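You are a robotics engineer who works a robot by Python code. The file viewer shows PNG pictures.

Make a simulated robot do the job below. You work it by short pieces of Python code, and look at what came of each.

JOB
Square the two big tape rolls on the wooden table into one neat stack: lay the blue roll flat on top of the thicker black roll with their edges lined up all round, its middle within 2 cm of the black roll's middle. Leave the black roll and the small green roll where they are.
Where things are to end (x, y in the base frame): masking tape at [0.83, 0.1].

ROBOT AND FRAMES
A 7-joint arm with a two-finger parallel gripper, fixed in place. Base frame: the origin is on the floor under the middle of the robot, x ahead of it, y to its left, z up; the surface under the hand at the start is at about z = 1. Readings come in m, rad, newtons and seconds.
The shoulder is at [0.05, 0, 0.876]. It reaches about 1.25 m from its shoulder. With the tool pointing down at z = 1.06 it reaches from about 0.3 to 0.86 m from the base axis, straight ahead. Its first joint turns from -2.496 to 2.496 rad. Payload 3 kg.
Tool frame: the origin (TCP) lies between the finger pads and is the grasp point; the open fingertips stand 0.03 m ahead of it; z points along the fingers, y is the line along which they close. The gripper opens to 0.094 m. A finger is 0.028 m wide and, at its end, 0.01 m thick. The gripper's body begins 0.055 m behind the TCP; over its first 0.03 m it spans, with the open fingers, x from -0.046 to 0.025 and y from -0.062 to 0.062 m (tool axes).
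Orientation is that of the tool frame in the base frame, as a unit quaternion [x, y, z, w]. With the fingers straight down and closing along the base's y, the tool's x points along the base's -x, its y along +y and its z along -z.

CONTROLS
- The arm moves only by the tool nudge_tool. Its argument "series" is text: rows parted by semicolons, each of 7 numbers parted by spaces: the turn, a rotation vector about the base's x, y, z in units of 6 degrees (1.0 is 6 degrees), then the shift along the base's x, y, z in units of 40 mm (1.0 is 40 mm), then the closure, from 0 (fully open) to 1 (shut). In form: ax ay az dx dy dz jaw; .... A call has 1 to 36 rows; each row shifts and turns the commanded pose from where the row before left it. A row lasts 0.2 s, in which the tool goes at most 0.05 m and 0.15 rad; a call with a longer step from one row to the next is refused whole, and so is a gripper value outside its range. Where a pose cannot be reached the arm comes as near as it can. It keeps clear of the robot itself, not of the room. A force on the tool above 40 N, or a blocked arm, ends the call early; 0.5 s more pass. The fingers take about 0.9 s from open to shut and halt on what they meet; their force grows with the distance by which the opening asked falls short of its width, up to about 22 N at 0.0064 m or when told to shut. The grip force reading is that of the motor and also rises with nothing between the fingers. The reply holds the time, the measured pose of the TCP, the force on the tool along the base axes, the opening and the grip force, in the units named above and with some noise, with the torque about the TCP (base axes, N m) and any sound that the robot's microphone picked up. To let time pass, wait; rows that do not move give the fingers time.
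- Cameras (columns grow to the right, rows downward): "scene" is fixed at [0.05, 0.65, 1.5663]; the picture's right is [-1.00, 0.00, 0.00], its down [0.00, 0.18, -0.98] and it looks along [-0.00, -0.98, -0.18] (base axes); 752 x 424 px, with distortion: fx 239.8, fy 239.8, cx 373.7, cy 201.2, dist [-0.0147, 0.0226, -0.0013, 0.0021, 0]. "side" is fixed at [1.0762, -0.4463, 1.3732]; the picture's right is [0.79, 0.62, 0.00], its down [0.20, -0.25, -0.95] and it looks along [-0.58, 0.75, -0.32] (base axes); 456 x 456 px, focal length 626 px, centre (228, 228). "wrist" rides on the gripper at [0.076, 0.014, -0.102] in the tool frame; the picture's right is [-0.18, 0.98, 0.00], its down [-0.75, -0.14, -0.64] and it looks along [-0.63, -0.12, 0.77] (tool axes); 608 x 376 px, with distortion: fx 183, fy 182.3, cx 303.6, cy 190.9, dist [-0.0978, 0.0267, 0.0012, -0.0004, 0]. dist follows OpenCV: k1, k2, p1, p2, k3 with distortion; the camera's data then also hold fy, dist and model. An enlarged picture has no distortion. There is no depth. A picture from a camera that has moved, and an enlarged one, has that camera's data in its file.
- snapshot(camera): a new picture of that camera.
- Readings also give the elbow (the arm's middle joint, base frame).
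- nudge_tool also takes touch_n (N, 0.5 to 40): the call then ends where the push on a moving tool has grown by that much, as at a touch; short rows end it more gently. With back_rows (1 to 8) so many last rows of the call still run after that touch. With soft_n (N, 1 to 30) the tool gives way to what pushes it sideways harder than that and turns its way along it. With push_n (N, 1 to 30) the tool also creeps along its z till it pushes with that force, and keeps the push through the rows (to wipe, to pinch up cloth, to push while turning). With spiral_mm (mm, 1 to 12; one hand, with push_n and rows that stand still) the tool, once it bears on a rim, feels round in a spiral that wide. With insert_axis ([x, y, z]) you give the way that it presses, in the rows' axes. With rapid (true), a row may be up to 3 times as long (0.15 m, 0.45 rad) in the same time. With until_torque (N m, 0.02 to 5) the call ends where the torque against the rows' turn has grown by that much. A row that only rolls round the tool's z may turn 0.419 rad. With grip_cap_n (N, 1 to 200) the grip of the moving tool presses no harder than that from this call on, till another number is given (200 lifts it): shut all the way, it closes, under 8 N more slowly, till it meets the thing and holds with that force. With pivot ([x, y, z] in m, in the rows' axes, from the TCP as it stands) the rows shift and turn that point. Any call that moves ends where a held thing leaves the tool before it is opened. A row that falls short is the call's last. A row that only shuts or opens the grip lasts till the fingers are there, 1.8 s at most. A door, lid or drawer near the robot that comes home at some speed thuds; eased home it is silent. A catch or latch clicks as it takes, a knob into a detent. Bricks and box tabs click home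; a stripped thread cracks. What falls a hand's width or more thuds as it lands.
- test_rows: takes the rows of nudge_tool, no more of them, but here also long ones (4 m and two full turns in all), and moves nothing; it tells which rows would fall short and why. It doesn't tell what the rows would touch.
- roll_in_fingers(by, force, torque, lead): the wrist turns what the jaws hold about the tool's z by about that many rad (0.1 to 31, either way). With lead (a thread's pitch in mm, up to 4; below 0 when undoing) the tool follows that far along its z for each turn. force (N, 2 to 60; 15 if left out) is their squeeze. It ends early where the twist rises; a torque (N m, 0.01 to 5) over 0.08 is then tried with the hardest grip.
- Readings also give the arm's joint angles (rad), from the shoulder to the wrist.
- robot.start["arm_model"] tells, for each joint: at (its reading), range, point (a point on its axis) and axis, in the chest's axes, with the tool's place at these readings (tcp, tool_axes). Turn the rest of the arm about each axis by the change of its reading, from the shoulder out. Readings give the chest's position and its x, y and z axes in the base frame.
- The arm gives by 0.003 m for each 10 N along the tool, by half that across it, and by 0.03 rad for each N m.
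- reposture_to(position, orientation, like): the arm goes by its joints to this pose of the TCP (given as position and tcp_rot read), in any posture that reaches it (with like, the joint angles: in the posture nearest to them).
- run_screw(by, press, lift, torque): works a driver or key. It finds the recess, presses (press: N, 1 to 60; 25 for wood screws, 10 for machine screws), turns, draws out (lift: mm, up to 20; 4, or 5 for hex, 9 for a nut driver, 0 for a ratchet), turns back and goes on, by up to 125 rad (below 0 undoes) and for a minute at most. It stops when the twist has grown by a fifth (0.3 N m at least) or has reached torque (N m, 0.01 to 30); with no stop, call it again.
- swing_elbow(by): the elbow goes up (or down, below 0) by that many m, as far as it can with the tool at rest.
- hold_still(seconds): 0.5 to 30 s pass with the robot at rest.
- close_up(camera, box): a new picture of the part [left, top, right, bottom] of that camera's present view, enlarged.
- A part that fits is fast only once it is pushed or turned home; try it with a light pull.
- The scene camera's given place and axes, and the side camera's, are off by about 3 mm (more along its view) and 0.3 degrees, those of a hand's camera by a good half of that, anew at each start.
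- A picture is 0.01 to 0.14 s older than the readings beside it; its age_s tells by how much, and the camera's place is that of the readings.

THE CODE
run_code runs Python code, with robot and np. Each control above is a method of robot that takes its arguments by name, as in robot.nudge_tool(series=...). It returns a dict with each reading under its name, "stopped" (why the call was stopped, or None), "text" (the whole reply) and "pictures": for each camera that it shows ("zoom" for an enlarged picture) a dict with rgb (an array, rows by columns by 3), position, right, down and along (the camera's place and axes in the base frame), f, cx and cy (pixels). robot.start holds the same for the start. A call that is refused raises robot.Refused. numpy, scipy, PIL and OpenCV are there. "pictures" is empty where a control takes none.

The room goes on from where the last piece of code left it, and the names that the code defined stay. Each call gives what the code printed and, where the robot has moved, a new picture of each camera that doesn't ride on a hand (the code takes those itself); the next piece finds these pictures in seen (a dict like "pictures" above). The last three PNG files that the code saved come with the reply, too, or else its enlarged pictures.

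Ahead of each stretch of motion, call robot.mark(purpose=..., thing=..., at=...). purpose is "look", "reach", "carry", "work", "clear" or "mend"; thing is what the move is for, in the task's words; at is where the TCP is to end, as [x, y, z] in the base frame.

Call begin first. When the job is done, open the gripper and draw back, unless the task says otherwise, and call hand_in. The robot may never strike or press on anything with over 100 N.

Request:
begin()

```text
The code runs in /workdir/runs/start0.
time_s: 0.0
position: [0.5701, 0.0756, 1.189]
tcp_rot: [0.0, 1.0, -0.001, 0.0]
force: [1.1, -1.1, -0.5]
torque: [0.03, 0.01, 0.02]
finger_gap: 0.094
grasp_force: 0.1
joint angles: [-0.127, 0.079, -0.012, 0.346, 0.024, 0.51, 0.133]
elbow: [0.3106, 0.0422, 1.5017]
chest position: [-0.0007, 0.0009, 0.9597]
chest axes: [[1.0, 0.0, -0.0001], [0.0, 1.0, 0.0], [0.0001, 0.0, 1.0]]
at 0 s; pictures: scene, side
```

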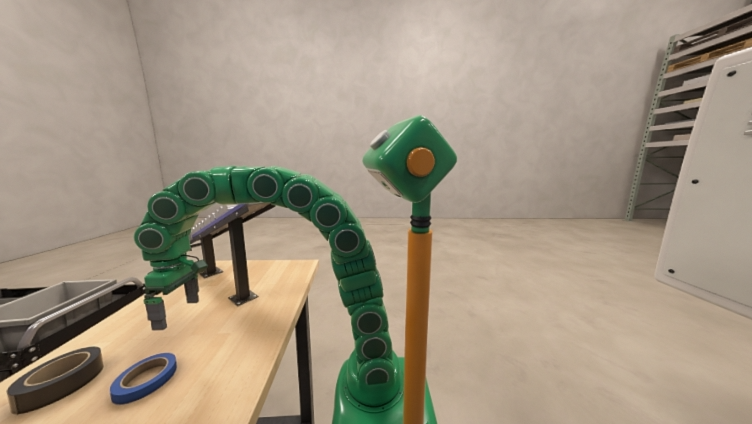

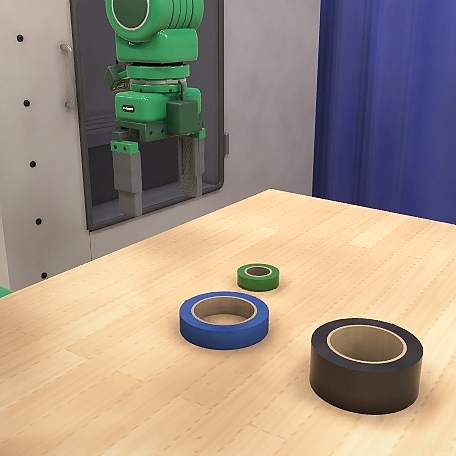

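```python
from PIL import Image
import cv2, json
print(robot.start.keys())
for k,v in robot.start['pictures'].items():
    print(k,{a:b for a,b in v.items() if a!='rgb'})
print(robot.start['arm_model'])
w=robot.snapshot(camera='wrist')
print(w['text'])
W0=w['pictures']['wrist']
print({a:b for a,b in W0.items() if a!='rgb'})
Image.fromarray(W0['rgb']).resize((1216,752),Image.LANCZOS).save('w0.png')
z=robot.close_up(camera='side',box=[160,240,440,430]); Z1=z['pictures']['zoom']
print({a:b for a,b in Z1.items() if a!='rgb'},Z1['rgb'].shape)
Image.fromarray(Z1['rgb']).save('z1.png')
z=robot.close_up(camera='scene',box=[0,320,200,424]); Z2=z['pictures']['zoom']
print({a:b for a,b in Z2.items() if a!='rgb'},Z2['rgb'].shape)
Image.fromarray(Z2['rgb']).save('z2.png')
```

```text
dict_keys(['stopped', 'text', 'time_s', 'position', 'tcp_rot', 'force', 'torque', 'finger_gap', 'grasp_force', 'joint angles', 'elbow', 'chest position', 'chest axes', 'pictures', 'arm_model'])
scene {'position': array([0.05  , 0.65  , 1.5663]), 'right': array([-1.e+00,  5.e-04,  0.e+00]), 'down': array([ 1.000e-04,  1.828e-01, -9.831e-01]), 'along': array([-5.000e-04, -9.831e-01, -1.828e-01]), 'f': 239.8, 'cx': 373.7, 'cy': 201.2, 'fy': 239.8, 'dist': array([-0.0147,  0.0226, -0.0013,  0.0021,  0.    ]), 'model': 'radial', 'age_s': 0.109}
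wrist {'position': array([0.4936, 0.0912, 1.2914]), 'right': array([ 0.1852,  0.9827, -0.001 ]), 'down': array([ 0.7526, -0.1412,  0.6431]), 'along': array([ 0.6318, -0.1199, -0.7658]), 'f': 183.0, 'cx': 303.6, 'cy': 190.9, 'fy': 182.3, 'dist': array([-0.0978,  0.0267,  0.0012, -0.0004,  0.    ]), 'model': 'radial', 'age_s': 0.102}
side {'position': array([ 1.0762, -0.4463,  1.3732]), 'right': array([0.7883, 0.6152, 0.    ]), 'down': array([ 0.1965, -0.2518, -0.9476]), 'along': array([-0.583 ,  0.747 , -0.3194]), 'f': 626.4, 'cx': 228.0, 'cy': 228.0, 'age_s': 0.079}
{'at': [-0.12723, 0.07802, -0.01292, 0.34488, 0.02531, 0.50929, 0.1323], 'range': [[-2.46091, 2.46091], [-0.41888, 0.64577], [-0.62832, 0.62832], [-0.29671, 0.64577], [-2.86234, 2.86234], [-0.68068, 0.68068], [-3.00197, 3.00197]], 'point': [[0.0499, 0.0, -0.0848], [0.0689, 0.0024, 0.1626], [0.1063, 0.0082, 0.3218], [0.3109, 0.0413, 0.5435], [0.3919, 0.0521, 0.54], [0.5689, 0.0757, 0.4226], [0.569, 0.0757, 0.3626]], 'axis': [[0.0001, 0.0, -1.0], [-0.3809, 2.9757, 0.0001], [1.9298, 0.247, -0.4634], [-0.5316, 3.9632, -0.1011], [0.9904, 0.1317, -0.043], [-0.3956, 2.9738, 0.0], [0.0002, 0.0, -1.0]], 'slides': [False, False, False, False, False, False, False], 'tcp': [0.569, 0.0757, 0.2276], 'tool_axes': [[-1.0, 0.0001, -0.0002], [0.0001, 1.0, 0.0], [0.0002, 0.0, -1.0]]}
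taken
{'position': array([0.4936, 0.0912, 1.2914]), 'right': array([ 0.1852,  0.9827, -0.001 ]), 'down': array([ 0.7526, -0.1412,  0.6431]), 'along': array([ 0.6318, -0.1199, -0.7658]), 'f': 183.0, 'cx': 303.6, 'cy': 190.9, 'fy': 182.3, 'dist': array([-0.0978,  0.0267,  0.0012, -0.0004,  0.    ]), 'model': 'radial', 'age_s': 0.102}
{'position': array([ 1.0762, -0.4463,  1.3732]), 'right': array([0.7883, 0.6152, 0.    ]), 'down': array([ 0.1965, -0.2518, -0.9476]), 'along': array([-0.583 ,  0.747 , -0.3194]), 'f': 1020.2, 'cx': 110.7, 'cy': 84.7, 'age_s': 0.079} (456, 456, 3)
{'position': array([0.05  , 0.65  , 1.5663]), 'right': array([-1.e+00,  5.e-04,  0.e+00]), 'down': array([ 1.000e-04,  1.828e-01, -9.831e-01]), 'along': array([-5.000e-04, -9.831e-01, -1.828e-01]), 'f': 925.3, 'cx': 1376.9, 'cy': -427.2, 'age_s': 0.109} (421, 752, 3)
at 0 s; pictures: w0.png, z1.png, z2.png
```

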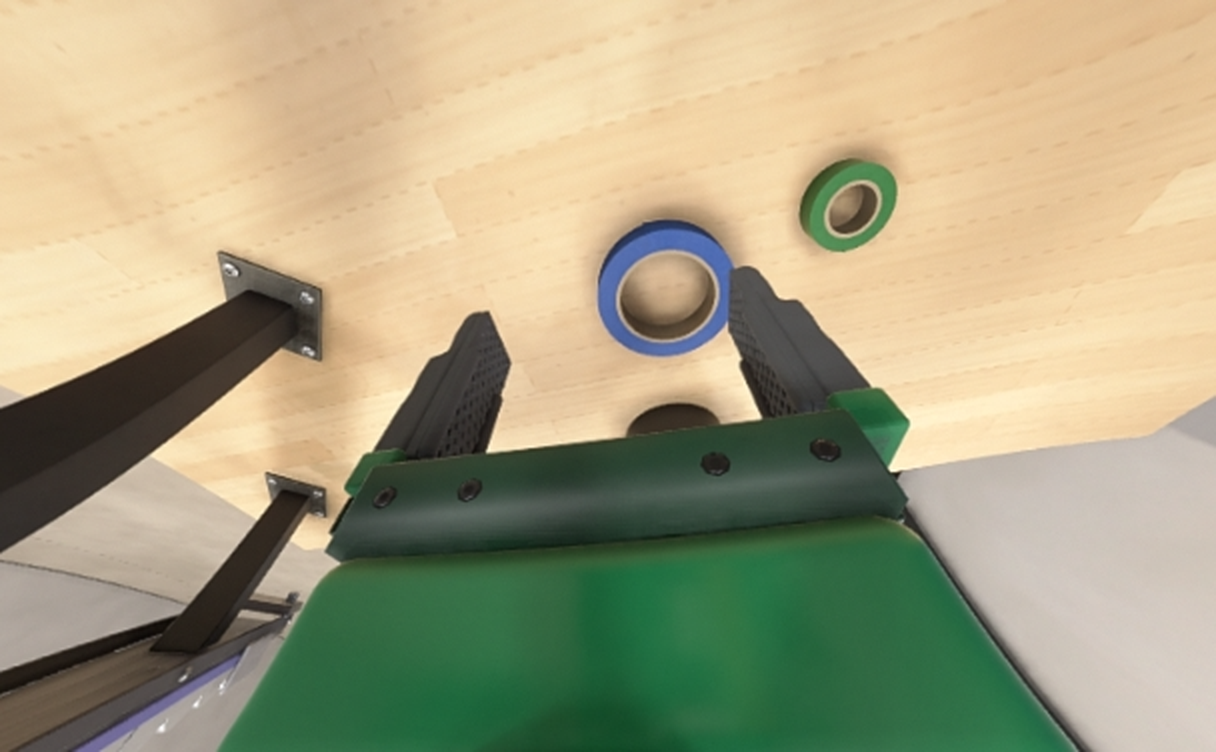

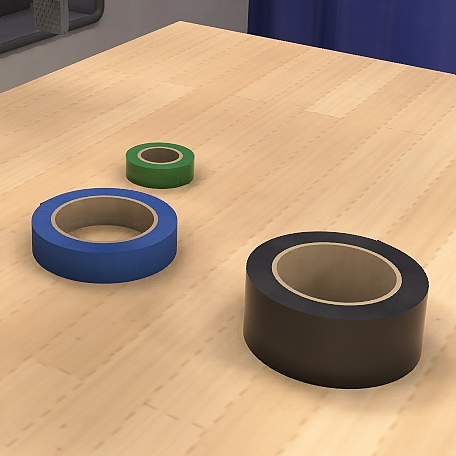

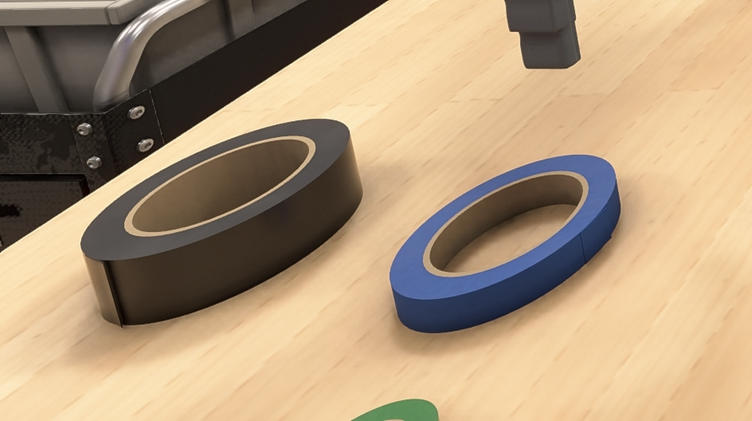

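```python
def zoom(cam,box,name):
    z=robot.close_up(camera=cam,box=box)['pictures']['zoom']
    Image.fromarray(z['rgb']).save(name)
    print(name,{a:b for a,b in z.items() if a in('f','cx','cy')},z['rgb'].shape)
    return z
SB=zoom('side',[170,265,280,375],'sb.png')
SK=zoom('side',[300,300,430,430],'sk.png')
WB=zoom('wrist',[270,100,400,190],'wb.png')
```

```text
sb.png {'f': 2596.8, 'cx': 240.4, 'cy': -153.4} (456, 456, 3)
sk.png {'f': 2197.3, 'cx': -252.6, 'cy': -252.6} (456, 456, 3)
wb.png {'f': 725.5, 'cx': 171.3, 'cy': 381.1} (378, 608, 3)
at 0 s; pictures: sb.png, sk.png, wb.png
```

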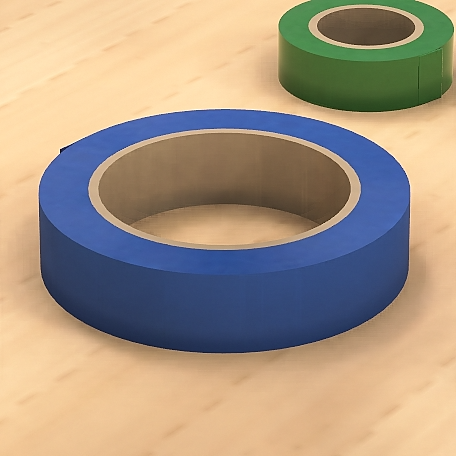

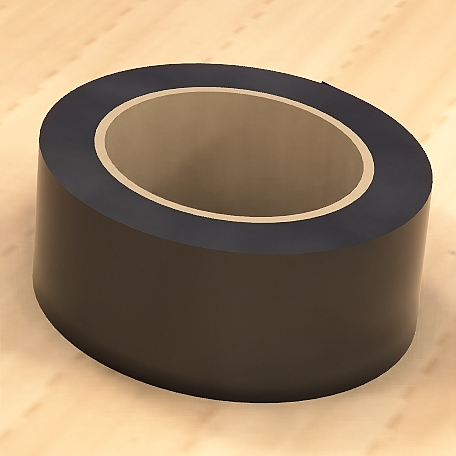

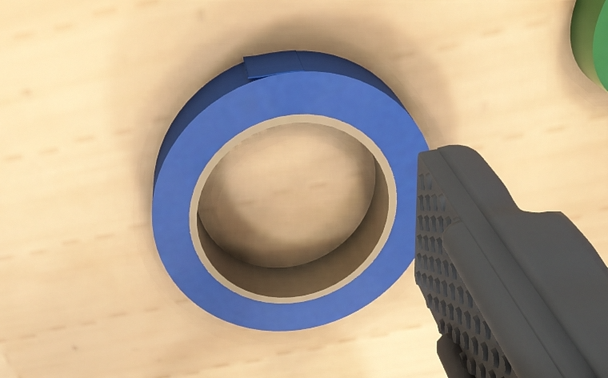

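```python
from scipy.optimize import least_squares
from scipy import ndimage as ni
CB=zoom('scene',[100,340,190,414],'cb.png')
CK=zoom('scene',[0,335,120,424],'ck.png')
def proj(c,P):
    d=np.atleast_2d(P)-c['position']
    return np.stack([c['cx']+c['f']*(d@c['right'])/(d@c['along']), c['cy']+c['f']*(d@c['down'])/(d@c['along'])],1)
def ray(c,uv):
    uv=np.atleast_2d(uv).astype(float)
    return c['along']+np.outer((uv[:,0]-c['cx'])/c['f'],c['right'])+np.outer((uv[:,1]-c['cy'])/c['f'],c['down'])
def onz(c,uv,z):
    r=ray(c,uv); return c['position']+r*((z-c['position'][2])/r[:,2])[:,None]
def bluemask(c):
    a=c['rgb'].astype(float); return (a[...,2]-a[...,0])>15
def holes(m):
    cs,h=cv2.findContours(m.astype(np.uint8),cv2.RETR_CCOMP,cv2.CHAIN_APPROX_NONE)
    o=[(cv2.contourArea(c),i) for i,c in enumerate(cs) if h[0][i][3]<0]
    inn=[(cv2.contourArea(c),i) for i,c in enumerate(cs) if h[0][i][3]>=0]
    return cs[max(o)[1]][:,0].astype(float), cs[max(inn)[1]][:,0].astype(float)
def circ(P):
    A=np.c_[2*P[:,0],2*P[:,1],np.ones(len(P))]; s=np.linalg.lstsq(A,(P[:,:2]**2).sum(1),rcond=None)[0]
    r=np.sqrt(s[2]+s[0]**2+s[1]**2); return s[0],s[1],r,np.std(np.hypot(P[:,0]-s[0],P[:,1]-s[1])-r)
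B={n:holes(bluemask(c)) for n,c in [('s',SB),('w',WB),('c',CB)]}
cams={'s':SB,'w':WB,'c':CB}
for z in [1.0,1.01,1.02,1.025,1.03,1.04]:
    print(z,{n:np.round(circ(onz(cams[n],B[n][1],z)),4).tolist() for n in cams})
```

```text
cb.png {'f': 1357.7, 'cx': 1647.3, 'cy': -768.4} (421, 752, 3)
ck.png {'f': 1120.2, 'cx': 1754.7, 'cy': -580.2} (421, 752, 3)
1.0 {'s': [0.6027, 0.1518, 0.0445, 0.0002], 'w': [0.651, 0.1151, 0.0456, 0.0001], 'c': [0.66, 0.0934, 0.0432, 0.0002]}
1.01 {'s': [0.6154, 0.1358, 0.0433, 0.0002], 'w': [0.6456, 0.1143, 0.044, 0.0001], 'c': [0.6492, 0.1033, 0.0424, 0.0002]}
1.02 {'s': [0.6281, 0.1198, 0.0421, 0.0002], 'w': [0.6402, 0.1135, 0.0424, 0.0001], 'c': [0.6384, 0.1131, 0.0416, 0.0002]}
1.025 {'s': [0.6344, 0.1117, 0.0415, 0.0002], 'w': [0.6375, 0.113, 0.0417, 0.0001], 'c': [0.633, 0.118, 0.0412, 0.0002]}
1.03 {'s': [0.6408, 0.1037, 0.0409, 0.0002], 'w': [0.6348, 0.1126, 0.0409, 0.0001], 'c': [0.6276, 0.1229, 0.0409, 0.0002]}
1.04 {'s': [0.6534, 0.0877, 0.0397, 0.0002], 'w': [0.6294, 0.1118, 0.0393, 0.0001], 'c': [0.6169, 0.1327, 0.0401, 0.0002]}
at 0 s; pictures: cb.png, ck.png
```

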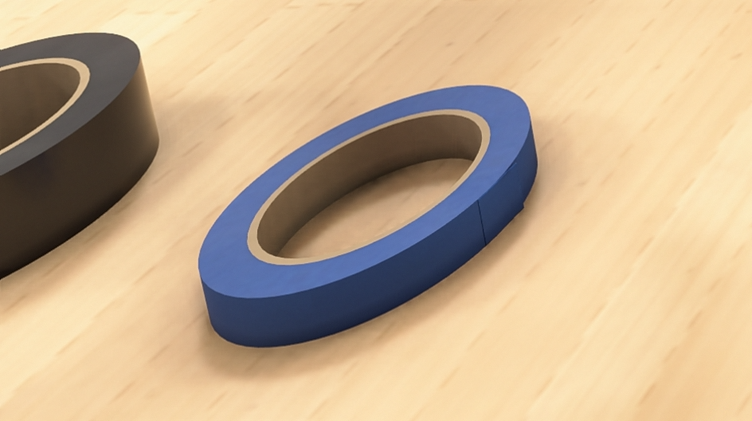

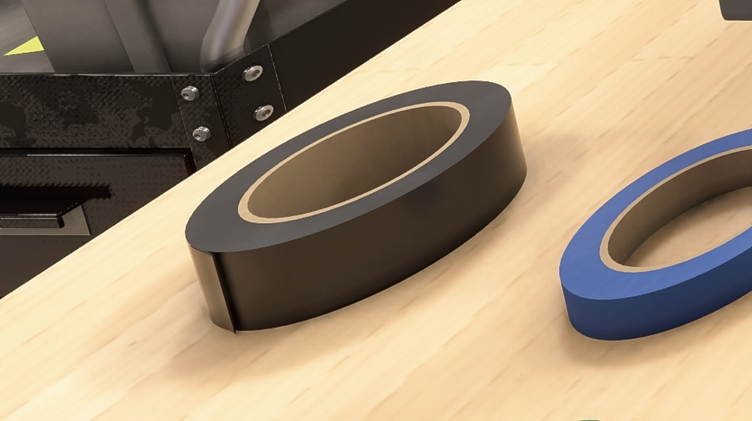

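```python
def darkmask(c,t=115):
    a=c['rgb'].astype(float); return a[...,0]<t
def ringouter(c,seedmask):
    pass
K={}
for n,c in [('s',SK),('c',CK)]:
    a=c['rgb'].astype(float)
    m=(a[...,0]-a[...,2]<14)&(a.max(2)<125)
    m=ni.binary_opening(m,iterations=1)
    lab,nn=ni.label(m)
    seed={'s':(235,240),'c':(215,215)}[n]
    mm=lab==lab[seed[1],seed[0]]
    o,i=holes(mm)
    K[n]=(o,i)
    v=c['rgb'].copy()
    for p in o.astype(int): v[p[1],p[0]]=(255,0,0)
    for p in i.astype(int): v[p[1],p[0]]=(0,255,0)
    Image.fromarray(v).save(f'k_{n}.png')
kc={'s':SK,'c':CK}
for z in [1.04,1.045,1.048,1.05,1.055]:
    print(z,{n:np.round(circ(onz(kc[n],K[n][1],z)),4).tolist() for n in kc})
# silhouettes
def cylfit(c,pts,cx,cy,zt,x0):
    th=np.linspace(0,2*np.pi,360,endpoint=False)
    def res(x):
        R,zb=x
        P=np.r_[np.c_[cx+R*np.cos(th),cy+R*np.sin(th),np.full(360,zt)],np.c_[cx+R*np.cos(th),cy+R*np.sin(th),np.full(360,zb)]]
        h=cv2.convexHull(proj(c,P).astype(np.float32))
        return np.array([cv2.pointPolygonTest(h,(float(p[0]),float(p[1])),True) for p in pts])
    s=least_squares(res,x0,diff_step=1e-4,x_scale=1e-3,loss='soft_l1'); return s.x,np.median(np.abs(s.fun))
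for n in cams:
    cx,cy,_,_=circ(onz(cams[n],B[n][1],1.024))
    print('blue',n,cx,cy,cylfit(cams[n],B[n][0][::4],cx,cy,1.024,[0.055,1.0]))
a=SK['rgb'].astype(float); m=ni.binary_fill_holes(ni.binary_opening(a[...,0]<130,iterations=1))
cs,_=cv2.findContours(m.astype(np.uint8),cv2.RETR_EXTERNAL,cv2.CHAIN_APPROX_NONE); o=max(cs,key=cv2.contourArea)[:,0].astype(float)
cx,cy,_,_=circ(onz(SK,K['s'][1],1.048)); print('black',cx,cy,cylfit(SK,o[::4],cx,cy,1.048,[0.055,1.0]))
```

```text
1.04 {'s': [0.8241, 0.1189, 0.0429, 0.0003], 'c': [0.8392, 0.1028, 0.0433, 0.0006]}
1.045 {'s': [0.8279, 0.1105, 0.0423, 0.0003], 'c': [0.8317, 0.108, 0.0429, 0.0006]}
1.048 {'s': [0.8302, 0.1054, 0.0419, 0.0003], 'c': [0.8272, 0.1111, 0.0427, 0.0006]}
1.05 {'s': [0.8317, 0.102, 0.0416, 0.0003], 'c': [0.8242, 0.1132, 0.0425, 0.0006]}
1.055 {'s': [0.8355, 0.0935, 0.041, 0.0003], 'c': [0.8167, 0.1184, 0.0421, 0.0006]}
blue s 0.6331457331306963 0.11334070608177421 (array([0.05597288, 0.99899244]), np.float64(0.29962049878899766))
blue w 0.6380797790915022 0.11312398430233622 (array([0.05617006, 0.99837974]), np.float64(0.49029677297430263))
blue c 0.6341121389365844 0.11701615480956024 (array([0.05516478, 0.99945767]), np.float64(0.27056421685708343))
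black 0.8301614678870458 0.1053776524562795 (array([0.05673119, 0.99924859]), np.float64(0.9500474302879477))
at 0 s; pictures: k_s.png, k_c.png
```

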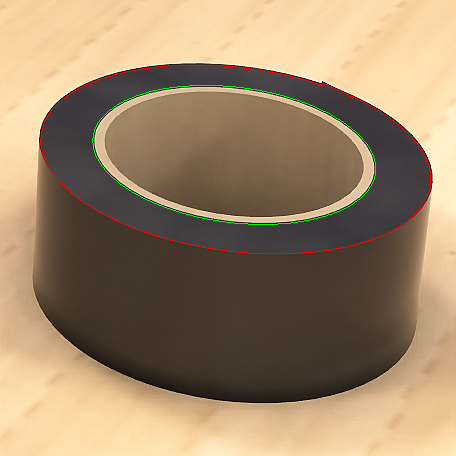

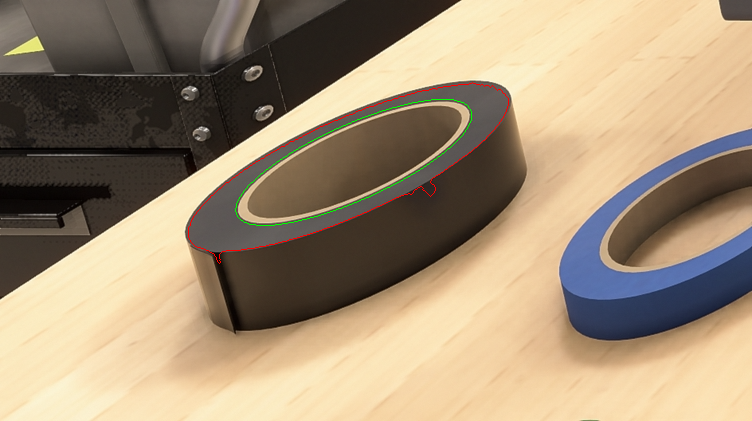

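```python
from scipy.spatial.transform import Rotation as Rot
SF=zoom('side',[95,110,225,240],'sf.png')
p0=np.array(robot.start['position'])
v=SF['rgb'].copy()
for sy in(-1,1):
    for dx in(-0.014,0.014):
        for t in (0.047,0.057):
            u=proj(SF,p0+[dx,sy*t,-0.03])[0]; cv2.circle(v,(int(round(u[0])),int(round(u[1]))),2,(255,0,0),-1)
Image.fromarray(v).resize((912,912),Image.LANCZOS).save('sf.png')
print('green',onz(robot.start['pictures']['side'],[258,271],1.019))
def rows(pts,jaws,start,rots=None):
    out=[];p=np.array(start,float)
    for i,(q,j) in enumerate(zip(pts,jaws)):
        d=(np.array(q)-p)/0.04; p=np.array(q,float)
        r=np.zeros(3) if rots is None else np.array(rots[i])/np.radians(6)
        out.append(' '.join(f'{x:.4f}' for x in [*r,*d,j]))
    return '; '.join(out)
G=np.array([0.637,0.1135-0.046,1.035])
t=robot.test_rows(series=rows([G+[0,0,0.06],G,G+[0,0,0.075],[0.83,0.06,1.11],[0.83,0.06,1.083],[0.83,0.06,1.13],[0.76,0.06,1.19]],[0.45]*7,p0))
print(t['text'])
```

```text
sf.png {'f': 2197.3, 'cx': 466.5, 'cy': 413.9} (456, 456, 3)
green [[0.58628245 0.25314492 1.019     ]]
every row is in reach
at 0 s; pictures: scene, side, sf.png
```

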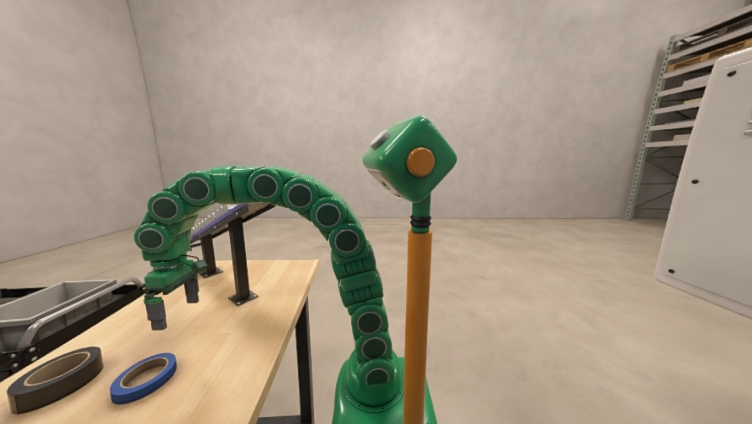

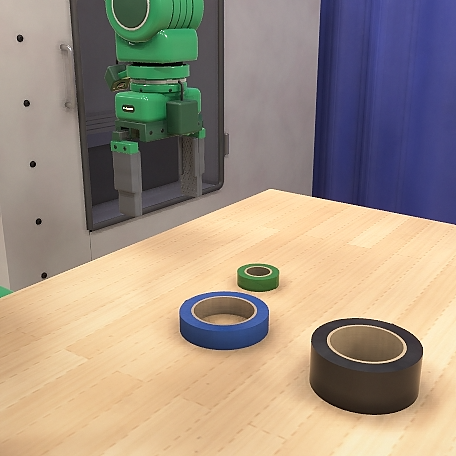

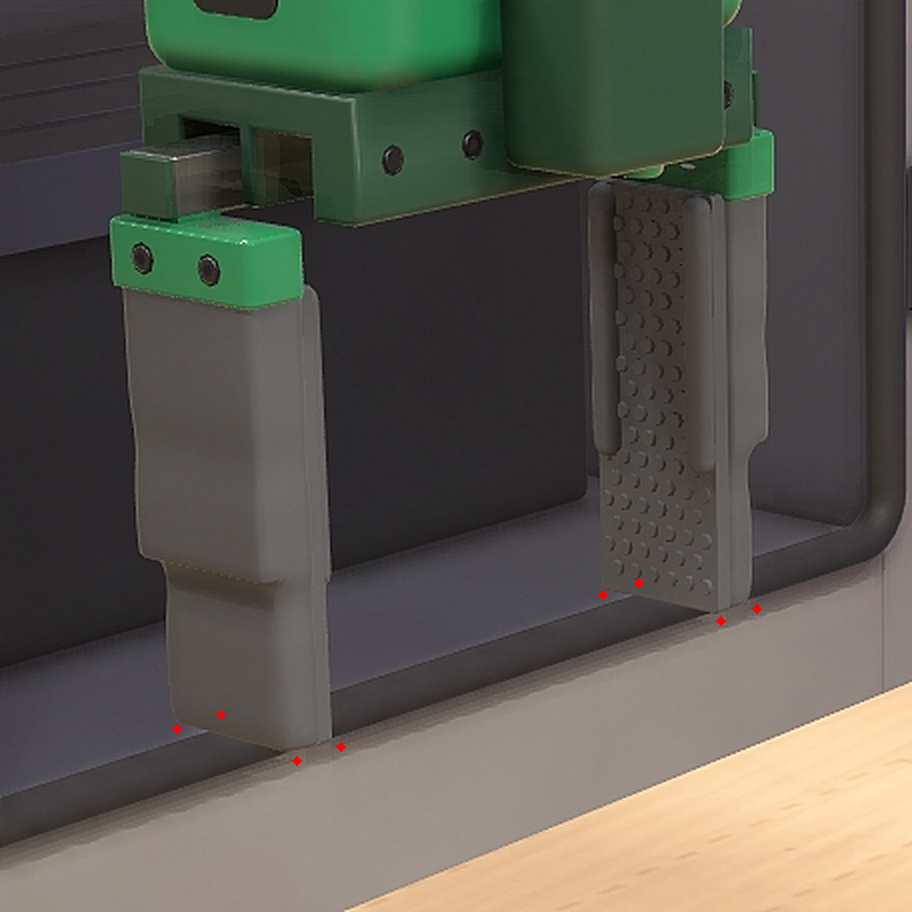

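```python
def bez(ctrl,n):
    from math import comb
    C=np.array(ctrl,float); k=len(C)-1
    u=np.linspace(0,1,400)
    P=sum(comb(k,i)*((1-u)**(k-i)*u**i)[:,None]*C[i] for i in range(k+1))
    s=np.r_[0,np.cumsum(np.linalg.norm(np.diff(P,axis=0),axis=1))]; s/=s[-1]
    t=np.arange(1,n+1)/n; e=0.5-0.5*np.cos(np.pi*t)
    return np.stack([np.interp(e,s,P[:,i]) for i in range(3)],1)
G=np.array([0.637,0.0675,1.0345])
pts=bez([p0,[0.62,0.07,1.16],G+[0,0,0.09],G+[0,0,0.06],G],10)
jaws=np.minimum(0.45,np.arange(1,11)*0.1)
print(np.round(pts,3))
robot.mark(purpose='reach',thing='blue roll',at=G.tolist())
r=robot.nudge_tool(series=rows(pts,jaws,p0)); print(r['text'])
cmd=G.copy()
W1=zoom('wrist',[200,90,420,250],'w1.png')
S1=zoom('side',[150,230,300,380],'s1.png')
```

```text
[[0.574 0.075 1.187]
 [0.584 0.074 1.18 ]
 [0.6   0.072 1.167]
 [0.616 0.07  1.148]
 [0.629 0.069 1.124]
 [0.635 0.068 1.097]
 [0.637 0.068 1.072]
 [0.637 0.068 1.052]
 [0.637 0.068 1.039]
 [0.637 0.068 1.034]]
time_s: 2.4
position: [0.6356, 0.0688, 1.034]
tcp_rot: [0.0, 1.0, -0.001, 0.0]
force: [0.0, 0.4, 0.1]
torque: [0.0, 0.03, 0.0]
finger_gap: 0.0518
grasp_force: 0.0
joint angles: [-0.11, 0.15, -0.007, 0.382, 0.012, 0.387, 0.11]
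elbow: [0.4087, 0.0436, 1.4257]
joints allow a turn about the tool's z of: [3.142, -3.491]
chest position: [-0.0007, 0.0009, 0.9597]
chest axes: [[1.0, 0.0, -0.0001], [0.0, 1.0, 0.0], [0.0001, 0.0, 1.0]]
w1.png {'f': 405.4, 'cx': 287.7, 'cy': 240.1} (378, 608, 3)
s1.png {'f': 1904.3, 'cx': 237.1, 'cy': -6.1} (456, 456, 3)
at 2 s; pictures: scene, side, w1.png, s1.png
```

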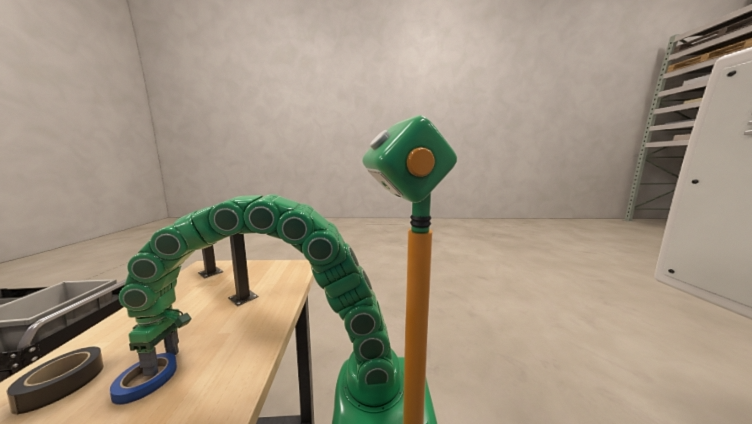

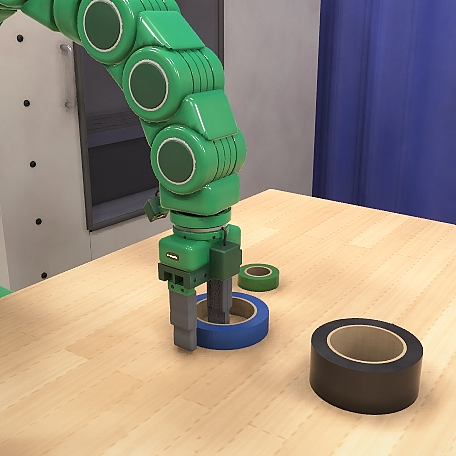

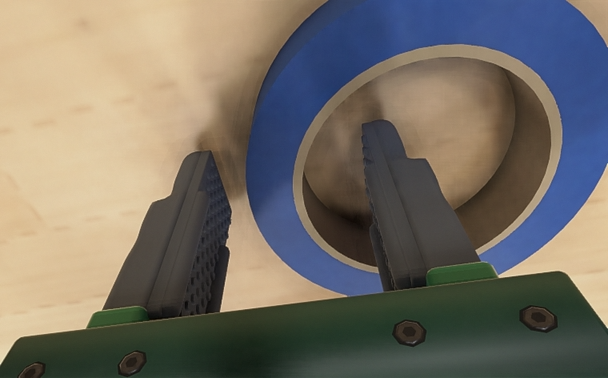

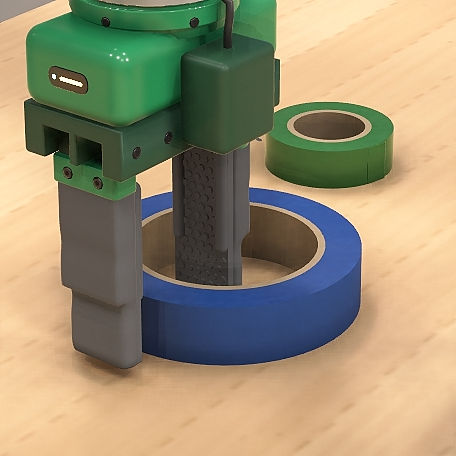

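```python
def inner_pts(c,excl=None):
    a=c['rgb'].astype(float); m=ni.binary_opening(bluemask(c),iterations=1)
    tan=(a[...,0]-a[...,2]>20)
    e=m&ni.binary_dilation(tan,iterations=2)&~ni.binary_erosion(m)
    y,x=np.nonzero(e); return np.c_[x,y].astype(float)
def fit_core(c,z,guess,r0=0.0415):
    P=onz(c,inner_pts(c),z); g=np.array(guess[:2])
    for tol in (0.007,0.003,0.0015):
        k=np.abs(np.hypot(*(P[:,:2]-g).T)-r0)<tol
        s=circ(P[k]); g=np.array(s[:2]); r0=s[2]
    return np.round(s,4),k.sum()
print('before',fit_core(W1,1.024,[0.637,0.114]))
robot.mark(purpose='reach',thing='blue roll',at=G.tolist())
r=robot.nudge_tool(series='0 0 0 0 0 0 1'); print(r['text'])
W2=zoom('wrist',[230,60,470,250],'w2.png')
S2=zoom('side',[150,230,300,380],'s2.png')
print('after',fit_core(W2,1.024,[0.637,0.114]),fit_core(S2,1.024,[0.633,0.114]))
```

```text
before (array([6.379e-01, 1.124e-01, 4.260e-02, 1.000e-04]), np.int64(539))
time_s: 3.1
position: [0.6358, 0.0689, 1.0345]
tcp_rot: [0.0, 1.0, -0.001, 0.0]
force: [0.3, -0.8, 0.1]
mean force: [0.02, -0.04, -0.06]
torque: [-0.04, -0.03, 0.03]
finger_gap: 0.0187
grasp_force: 22.5
joint angles: [-0.11, 0.15, -0.007, 0.382, 0.012, 0.387, 0.112]
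elbow: [0.4087, 0.0436, 1.4257]
joints allow a turn about the tool's z of: [3.142, -3.491]
chest position: [-0.0007, 0.0009, 0.9597]
chest axes: [[1.0, 0.0, -0.0001], [0.0, 1.0, 0.0], [0.0001, 0.0, 1.0]]
w2.png {'f': 330.9, 'cx': 209.0, 'cy': 262.1} (378, 608, 3)
s2.png {'f': 1904.3, 'cx': 237.1, 'cy': -6.1} (456, 456, 3)
after (array([6.388e-01, 1.164e-01, 4.280e-02, 1.000e-04]), np.int64(432)) (array([6.332e-01, 1.172e-01, 4.190e-02, 2.000e-04]), np.int64(279))
at 3 s; pictures: scene, side, w2.png, s2.png
```

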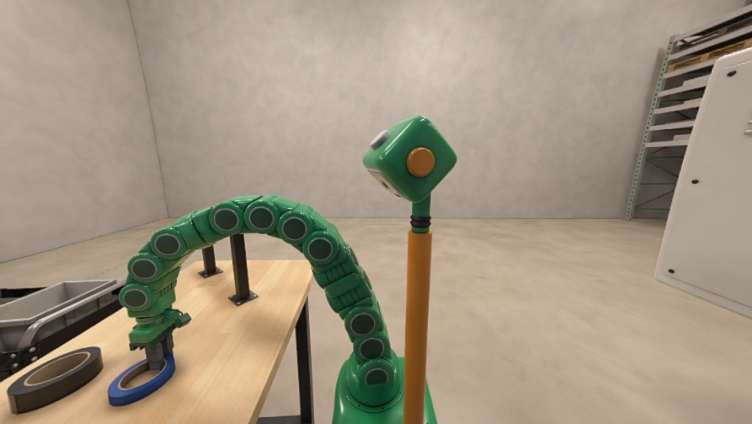

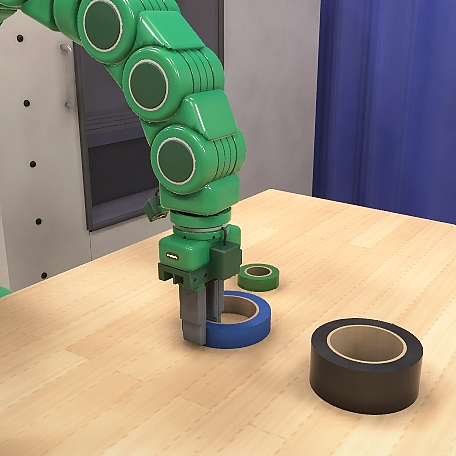

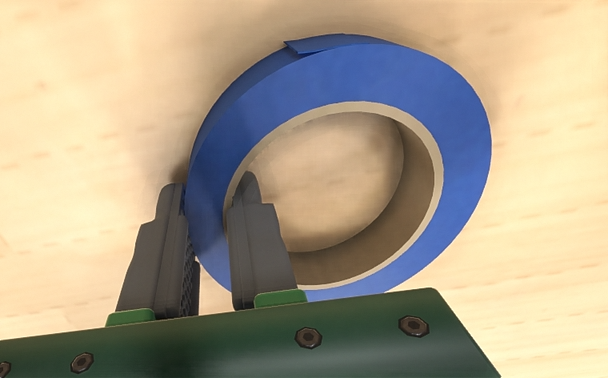

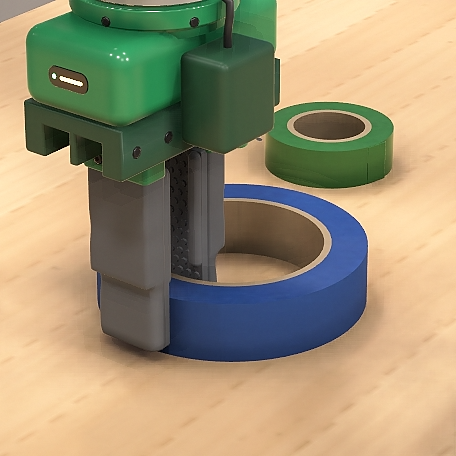

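```python
T=np.array([0.833,0.0565,1.097])
pts=bez([cmd,cmd+[0,0,0.09],cmd+[0.02,0,0.11],T+[-0.03,0,0.04],T+[0,0,0.035],T],14)
print(np.round(pts,3))
s=rows(pts,[1]*14,cmd)
print(robot.test_rows(series=s)['text'])
robot.mark(purpose='carry',thing='blue roll',at=[0.833,0.0565,1.083])
r=robot.nudge_tool(series=s+'; 0 0 0 0 0 0 1'); print(r['text']); cmd=T.copy()
W3=zoom('wrist',[230,60,470,250],'w3.png')
S3=zoom('side',[285,260,445,420],'s3.png')
C3=zoom('scene',[0,315,130,424],'c3.png')
```

```text
[[0.637 0.067 1.038]
 [0.637 0.067 1.048]
 [0.639 0.067 1.065]
 [0.644 0.067 1.086]
 [0.658 0.066 1.108]
 [0.682 0.065 1.123]
 [0.712 0.063 1.13 ]
 [0.743 0.061 1.133]
 [0.772 0.06  1.132]
 [0.798 0.058 1.128]
 [0.818 0.057 1.121]
 [0.83  0.057 1.11 ]
 [0.833 0.057 1.1  ]
 [0.833 0.056 1.097]]
every row is in reach
time_s: 6.4
position: [0.832, 0.057, 1.0968]
tcp_rot: [0.0, 1.0, -0.002, 0.0]
force: [0.6, -0.6, -1.4]
torque: [-0.09, 0.02, 0.02]
finger_gap: 0.0187
grasp_force: 22.0
joint angles: [-0.079, 0.349, 0.003, 0.042, -0.005, 0.642, 0.072]
elbow: [0.5646, 0.0344, 1.328]
joints allow a turn about the tool's z of: [2.967, -3.142]
chest position: [-0.0007, 0.0009, 0.9597]
chest axes: [[1.0, 0.0, -0.0001], [0.0, 1.0, 0.0], [0.0001, 0.0, 1.0]]
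w3.png {'f': 330.9, 'cx': 209.0, 'cy': 262.1} (378, 608, 3)
s3.png {'f': 1785.3, 'cx': -162.4, 'cy': -91.2} (456, 456, 3)
c3.png {'f': 926.0, 'cx': 1501.8, 'cy': -410.3} (421, 752, 3)
at 6 s; pictures: scene, side, w3.png, s3.png, c3.png
```

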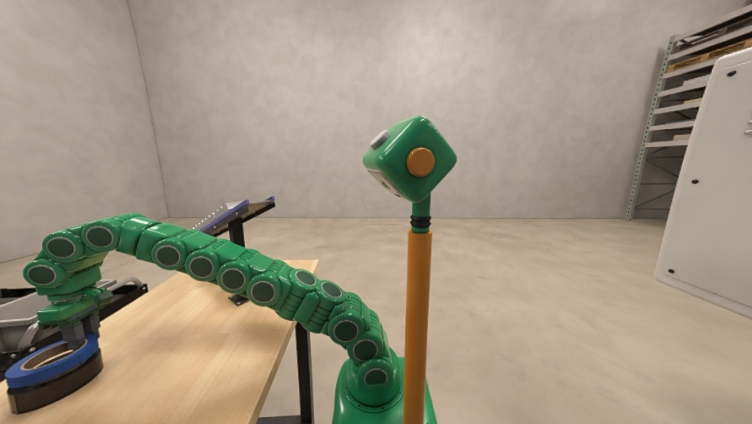

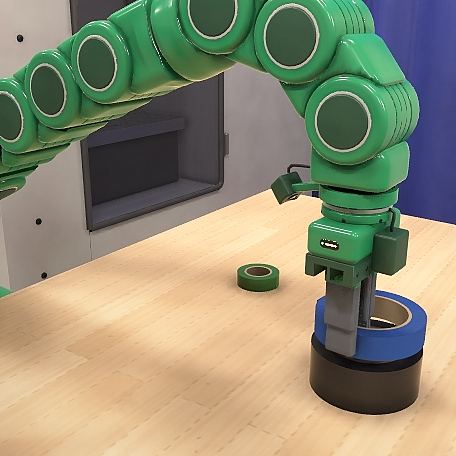

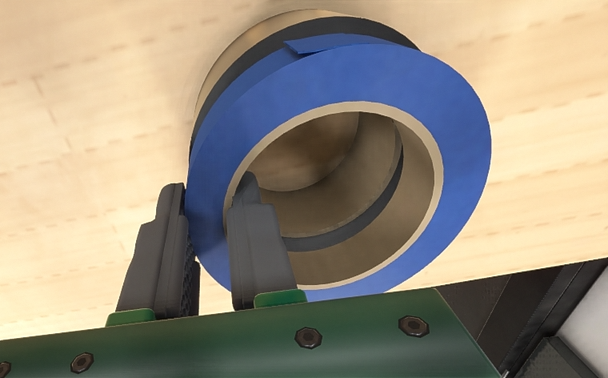

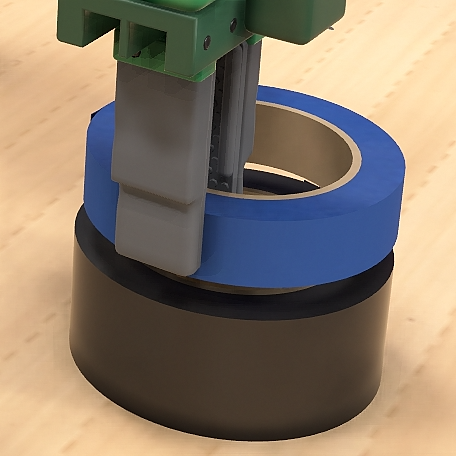

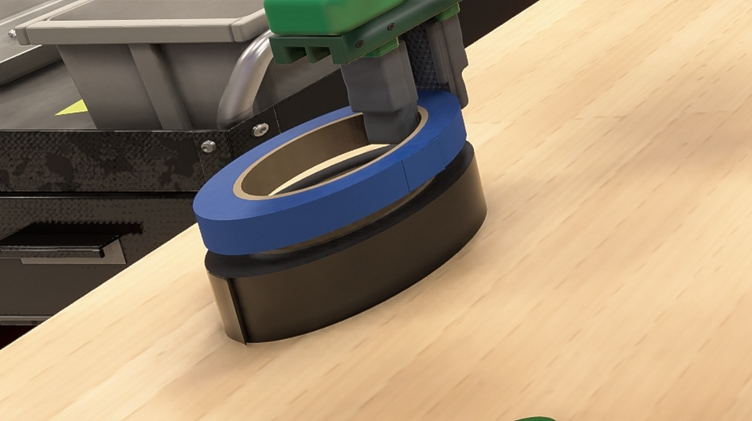

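```python
zt=1.024+0.0625
print('side',fit_core(S3,zt,[0.83,0.105]),'black 0.8302 0.1054')
print('scene',fit_core(C3,zt,[0.829,0.109]),'black 0.8272 0.1111')
print('wrist',fit_core(W3,zt,[0.835,0.105],0.0428))
```

```text
side (array([8.324e-01, 1.034e-01, 4.160e-02, 2.000e-04]), np.int64(278)) black 0.8302 0.1054
scene (array([8.286e-01, 1.100e-01, 4.170e-02, 4.000e-04]), np.int64(344)) black 0.8272 0.1111
wrist (array([8.339e-01, 1.041e-01, 4.220e-02, 1.000e-04]), np.int64(440))
at 6 s; pictures: none, as the robot has not moved
```

```python
pts=[cmd+[-0.001,0.0008,-0.004],cmd+[-0.0018,0.0014,-0.008],cmd+[-0.0018,0.0014,-0.011],cmd+[-0.0018,0.0014,-0.013],cmd+[-0.0018,0.0014,-0.0145],cmd+[-0.0018,0.0014,-0.016]]
robot.mark(purpose='carry',thing='blue roll',at=[0.831,0.058,1.082])
r=robot.nudge_tool(series=rows(pts,[1]*6,cmd),touch_n=3); print(r['text'])
S4=zoom('side',[285,260,445,420],'s4.png')
C4=zoom('scene',[0,315,130,424],'c4.png')
print(fit_core(S4,1.072,[0.83,0.105]),fit_core(C4,1.072,[0.828,0.11]))
```

```text
time_s: 8.2
position: [0.8307, 0.0583, 1.083]
tcp_rot: [0.0, 1.0, -0.002, 0.0]
force: [0.4, -0.1, -1.3]
torque: [-0.05, 0.02, 0.02]
finger_gap: 0.0187
grasp_force: 22.2
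joint angles: [-0.08, 0.342, 0.003, 0.065, -0.005, 0.62, 0.073]
elbow: [0.5623, 0.0379, 1.3256]
joints allow a turn about the tool's z of: [2.967, -3.142]
chest position: [-0.0007, 0.0009, 0.9597]
chest axes: [[1.0, 0.0, -0.0001], [0.0, 1.0, 0.0], [0.0001, 0.0, 1.0]]
stopped in row 6: the force on the tool changed by as much as was asked; the commanded pose now lies on the row's line, as far along as the tool got
s4.png {'f': 1785.3, 'cx': -162.4, 'cy': -91.2} (456, 456, 3)
c4.png {'f': 926.0, 'cx': 1501.8, 'cy': -410.3} (421, 752, 3)
(array([8.299e-01, 1.071e-01, 4.180e-02, 2.000e-04]), np.int64(277)) (array([8.296e-01, 1.097e-01, 4.180e-02, 4.000e-04]), np.int64(345))
at 8 s; pictures: scene, side, s4.png, c4.png
```

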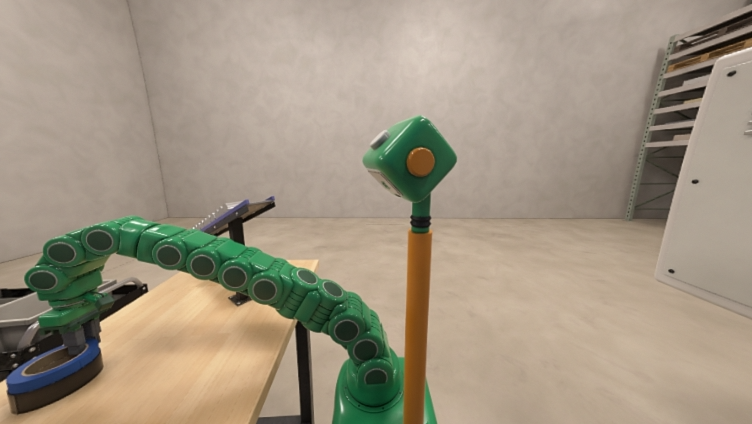

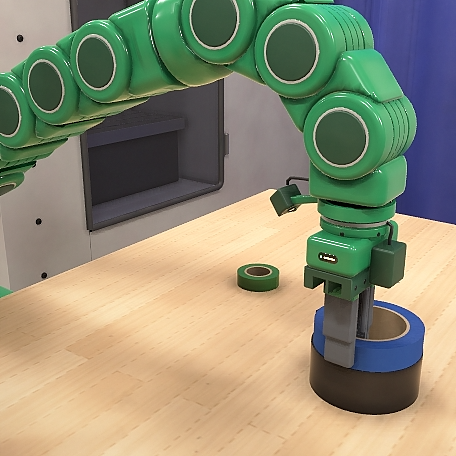

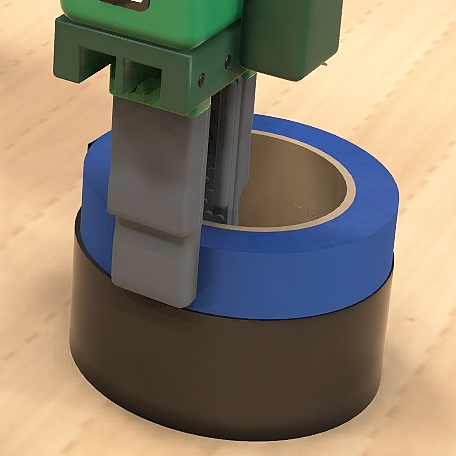

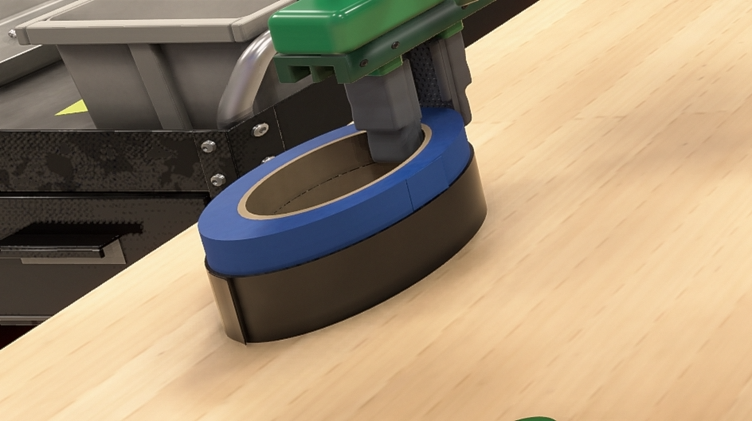

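```python
c0=np.array(r['position'])
E=np.array([0.75,0.058,1.19])
pts=bez([c0,c0+[0,0,0.05],c0+[0,0,0.075],E],8)
print(np.round(pts,3))
jaws=[0.45,0.45,0.45,0.45,0.3,0.15,0,0]
s='0 0 0 0 0 0 0.45; '+rows(pts,jaws,c0)
t=robot.test_rows(series=s)['text']; print(t)
if 'every row is in reach' in t:
    robot.mark(purpose='clear',thing='blue roll',at=E.tolist())
    r=robot.nudge_tool(series=s); print(r['text'])
    S5=zoom('side',[285,260,445,420],'s5.png')
    C5=zoom('scene',[0,315,130,424],'c5.png')
    W5=zoom('wrist',[230,90,470,250],'w5.png')
    print(fit_core(S5,1.0725,[0.83,0.105]),fit_core(C5,1.0725,[0.828,0.11]))
```

```text
[[0.831 0.058 1.089]
 [0.83  0.058 1.105]
 [0.827 0.058 1.128]
 [0.813 0.058 1.153]
 [0.791 0.058 1.17 ]
 [0.77  0.058 1.181]
 [0.755 0.058 1.188]
 [0.75  0.058 1.19 ]]
every row is in reach
time_s: 10.0
position: [0.8159, 0.0592, 1.1475]
tcp_rot: [-0.001, 1.0, -0.001, 0.002]
force: [-0.4, -0.4, 0.5]
torque: [0.02, -0.04, 0.0]
finger_gap: 0.0515
grasp_force: 0.1
joint angles: [-0.08, 0.34, 0.002, 0.016, -0.003, 0.684, 0.077]
elbow: [0.5488, 0.0368, 1.3517]
out of reach, approached as far as the arm can: row 5 (row 5: joint 6 at its end (1 is at the shoulder); short by 0.005 m and 0.0 rad)
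joints allow a turn about the tool's z of: [2.793, -2.967]
chest position: [-0.0007, 0.0009, 0.9597]
chest axes: [[1.0, 0.0, -0.0001], [0.0, 1.0, 0.0], [0.0001, 0.0, 1.0]]
s5.png {'f': 1785.3, 'cx': -162.4, 'cy': -91.2} (456, 456, 3)
c5.png {'f': 926.0, 'cx': 1501.8, 'cy': -410.3} (421, 752, 3)
w5.png {'f': 395.0, 'cx': 190.4, 'cy': 239.7} (378, 608, 3)
(array([8.305e-01, 1.060e-01, 4.160e-02, 2.000e-04]), np.int64(509)) (array([8.285e-01, 1.104e-01, 4.170e-02, 4.000e-04]), np.int64(414))
at 10 s; pictures: scene, side, s5.png, c5.png, w5.png
```

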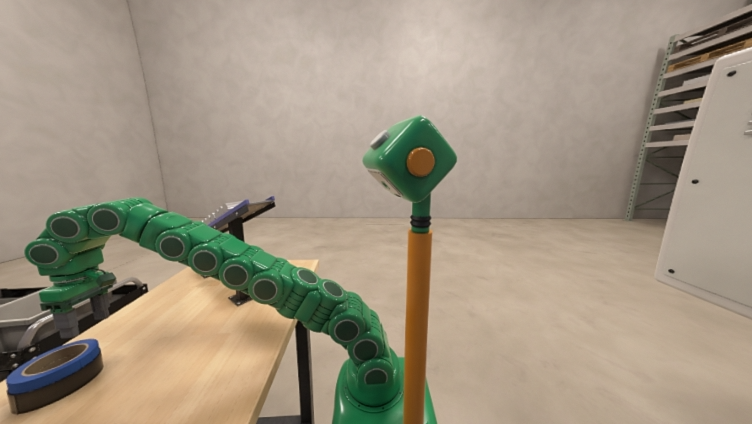

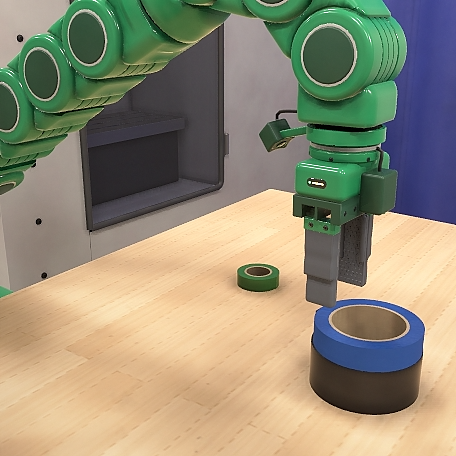

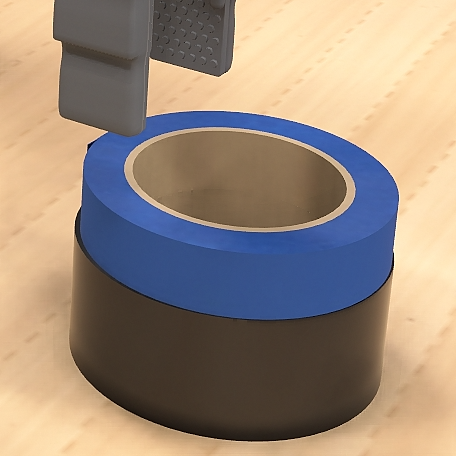

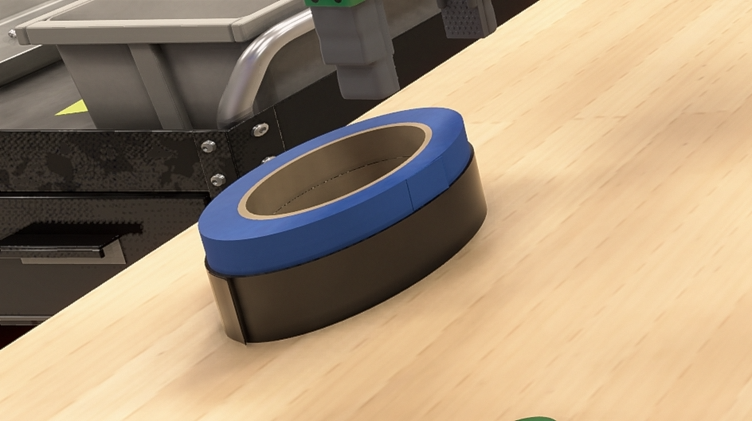

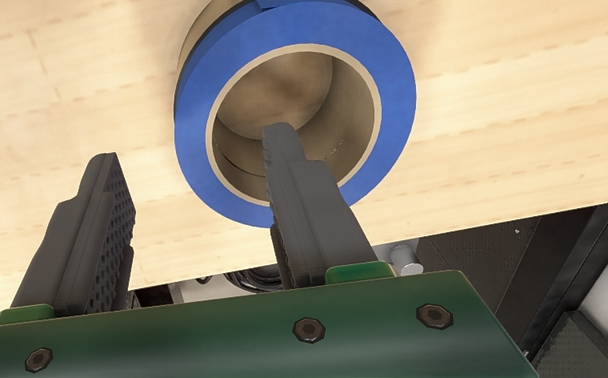

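```python
c0=np.array(r['position'])
E=np.array([0.73,0.059,1.175])
pts=bez([c0,c0+[-0.04,0,0.003],E],5)
s=rows(pts,[0.3,0.15,0,0,0],c0)
t=robot.test_rows(series=s)['text']; print(t)
if 'every row is in reach' in t:
    robot.mark(purpose='clear',thing='blue roll',at=E.tolist())
    r=robot.nudge_tool(series=s); print(r['text'])
    S6=zoom('side',[220,220,440,440],'s6.png')
    S7=robot.close_up(camera='side',box=[285,260,445,420])['pictures']['zoom']
    C6=zoom('scene',[0,315,130,424],'c6.png')
    print(fit_core(S7,1.0725,[0.83,0.105]),fit_core(C6,1.0725,[0.828,0.11]))
```

```text
every row is in reach
time_s: 11.5
position: [0.728, 0.059, 1.176]
tcp_rot: [-0.001, 1.0, -0.001, 0.001]
force: [0.7, 0.4, -0.4]
torque: [0.03, 0.02, 0.01]
finger_gap: 0.0938
grasp_force: 0.1
joint angles: [-0.086, 0.223, -0.002, 0.171, 0.0, 0.595, 0.087]
elbow: [0.4598, 0.0338, 1.4372]
joints allow a turn about the tool's z of: [2.793, -2.967]
chest position: [-0.0007, 0.0009, 0.9597]
chest axes: [[1.0, 0.0, -0.0001], [0.0, 1.0, 0.0], [0.0001, 0.0, 1.0]]
s6.png {'f': 1298.4, 'cx': 16.6, 'cy': 16.6} (456, 456, 3)
c6.png {'f': 926.0, 'cx': 1501.8, 'cy': -410.3} (421, 752, 3)
(array([8.305e-01, 1.060e-01, 4.160e-02, 2.000e-04]), np.int64(509)) (array([8.285e-01, 1.105e-01, 4.170e-02, 4.000e-04]), np.int64(414))
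at 11 s; pictures: scene, side, s6.png, c6.png
```

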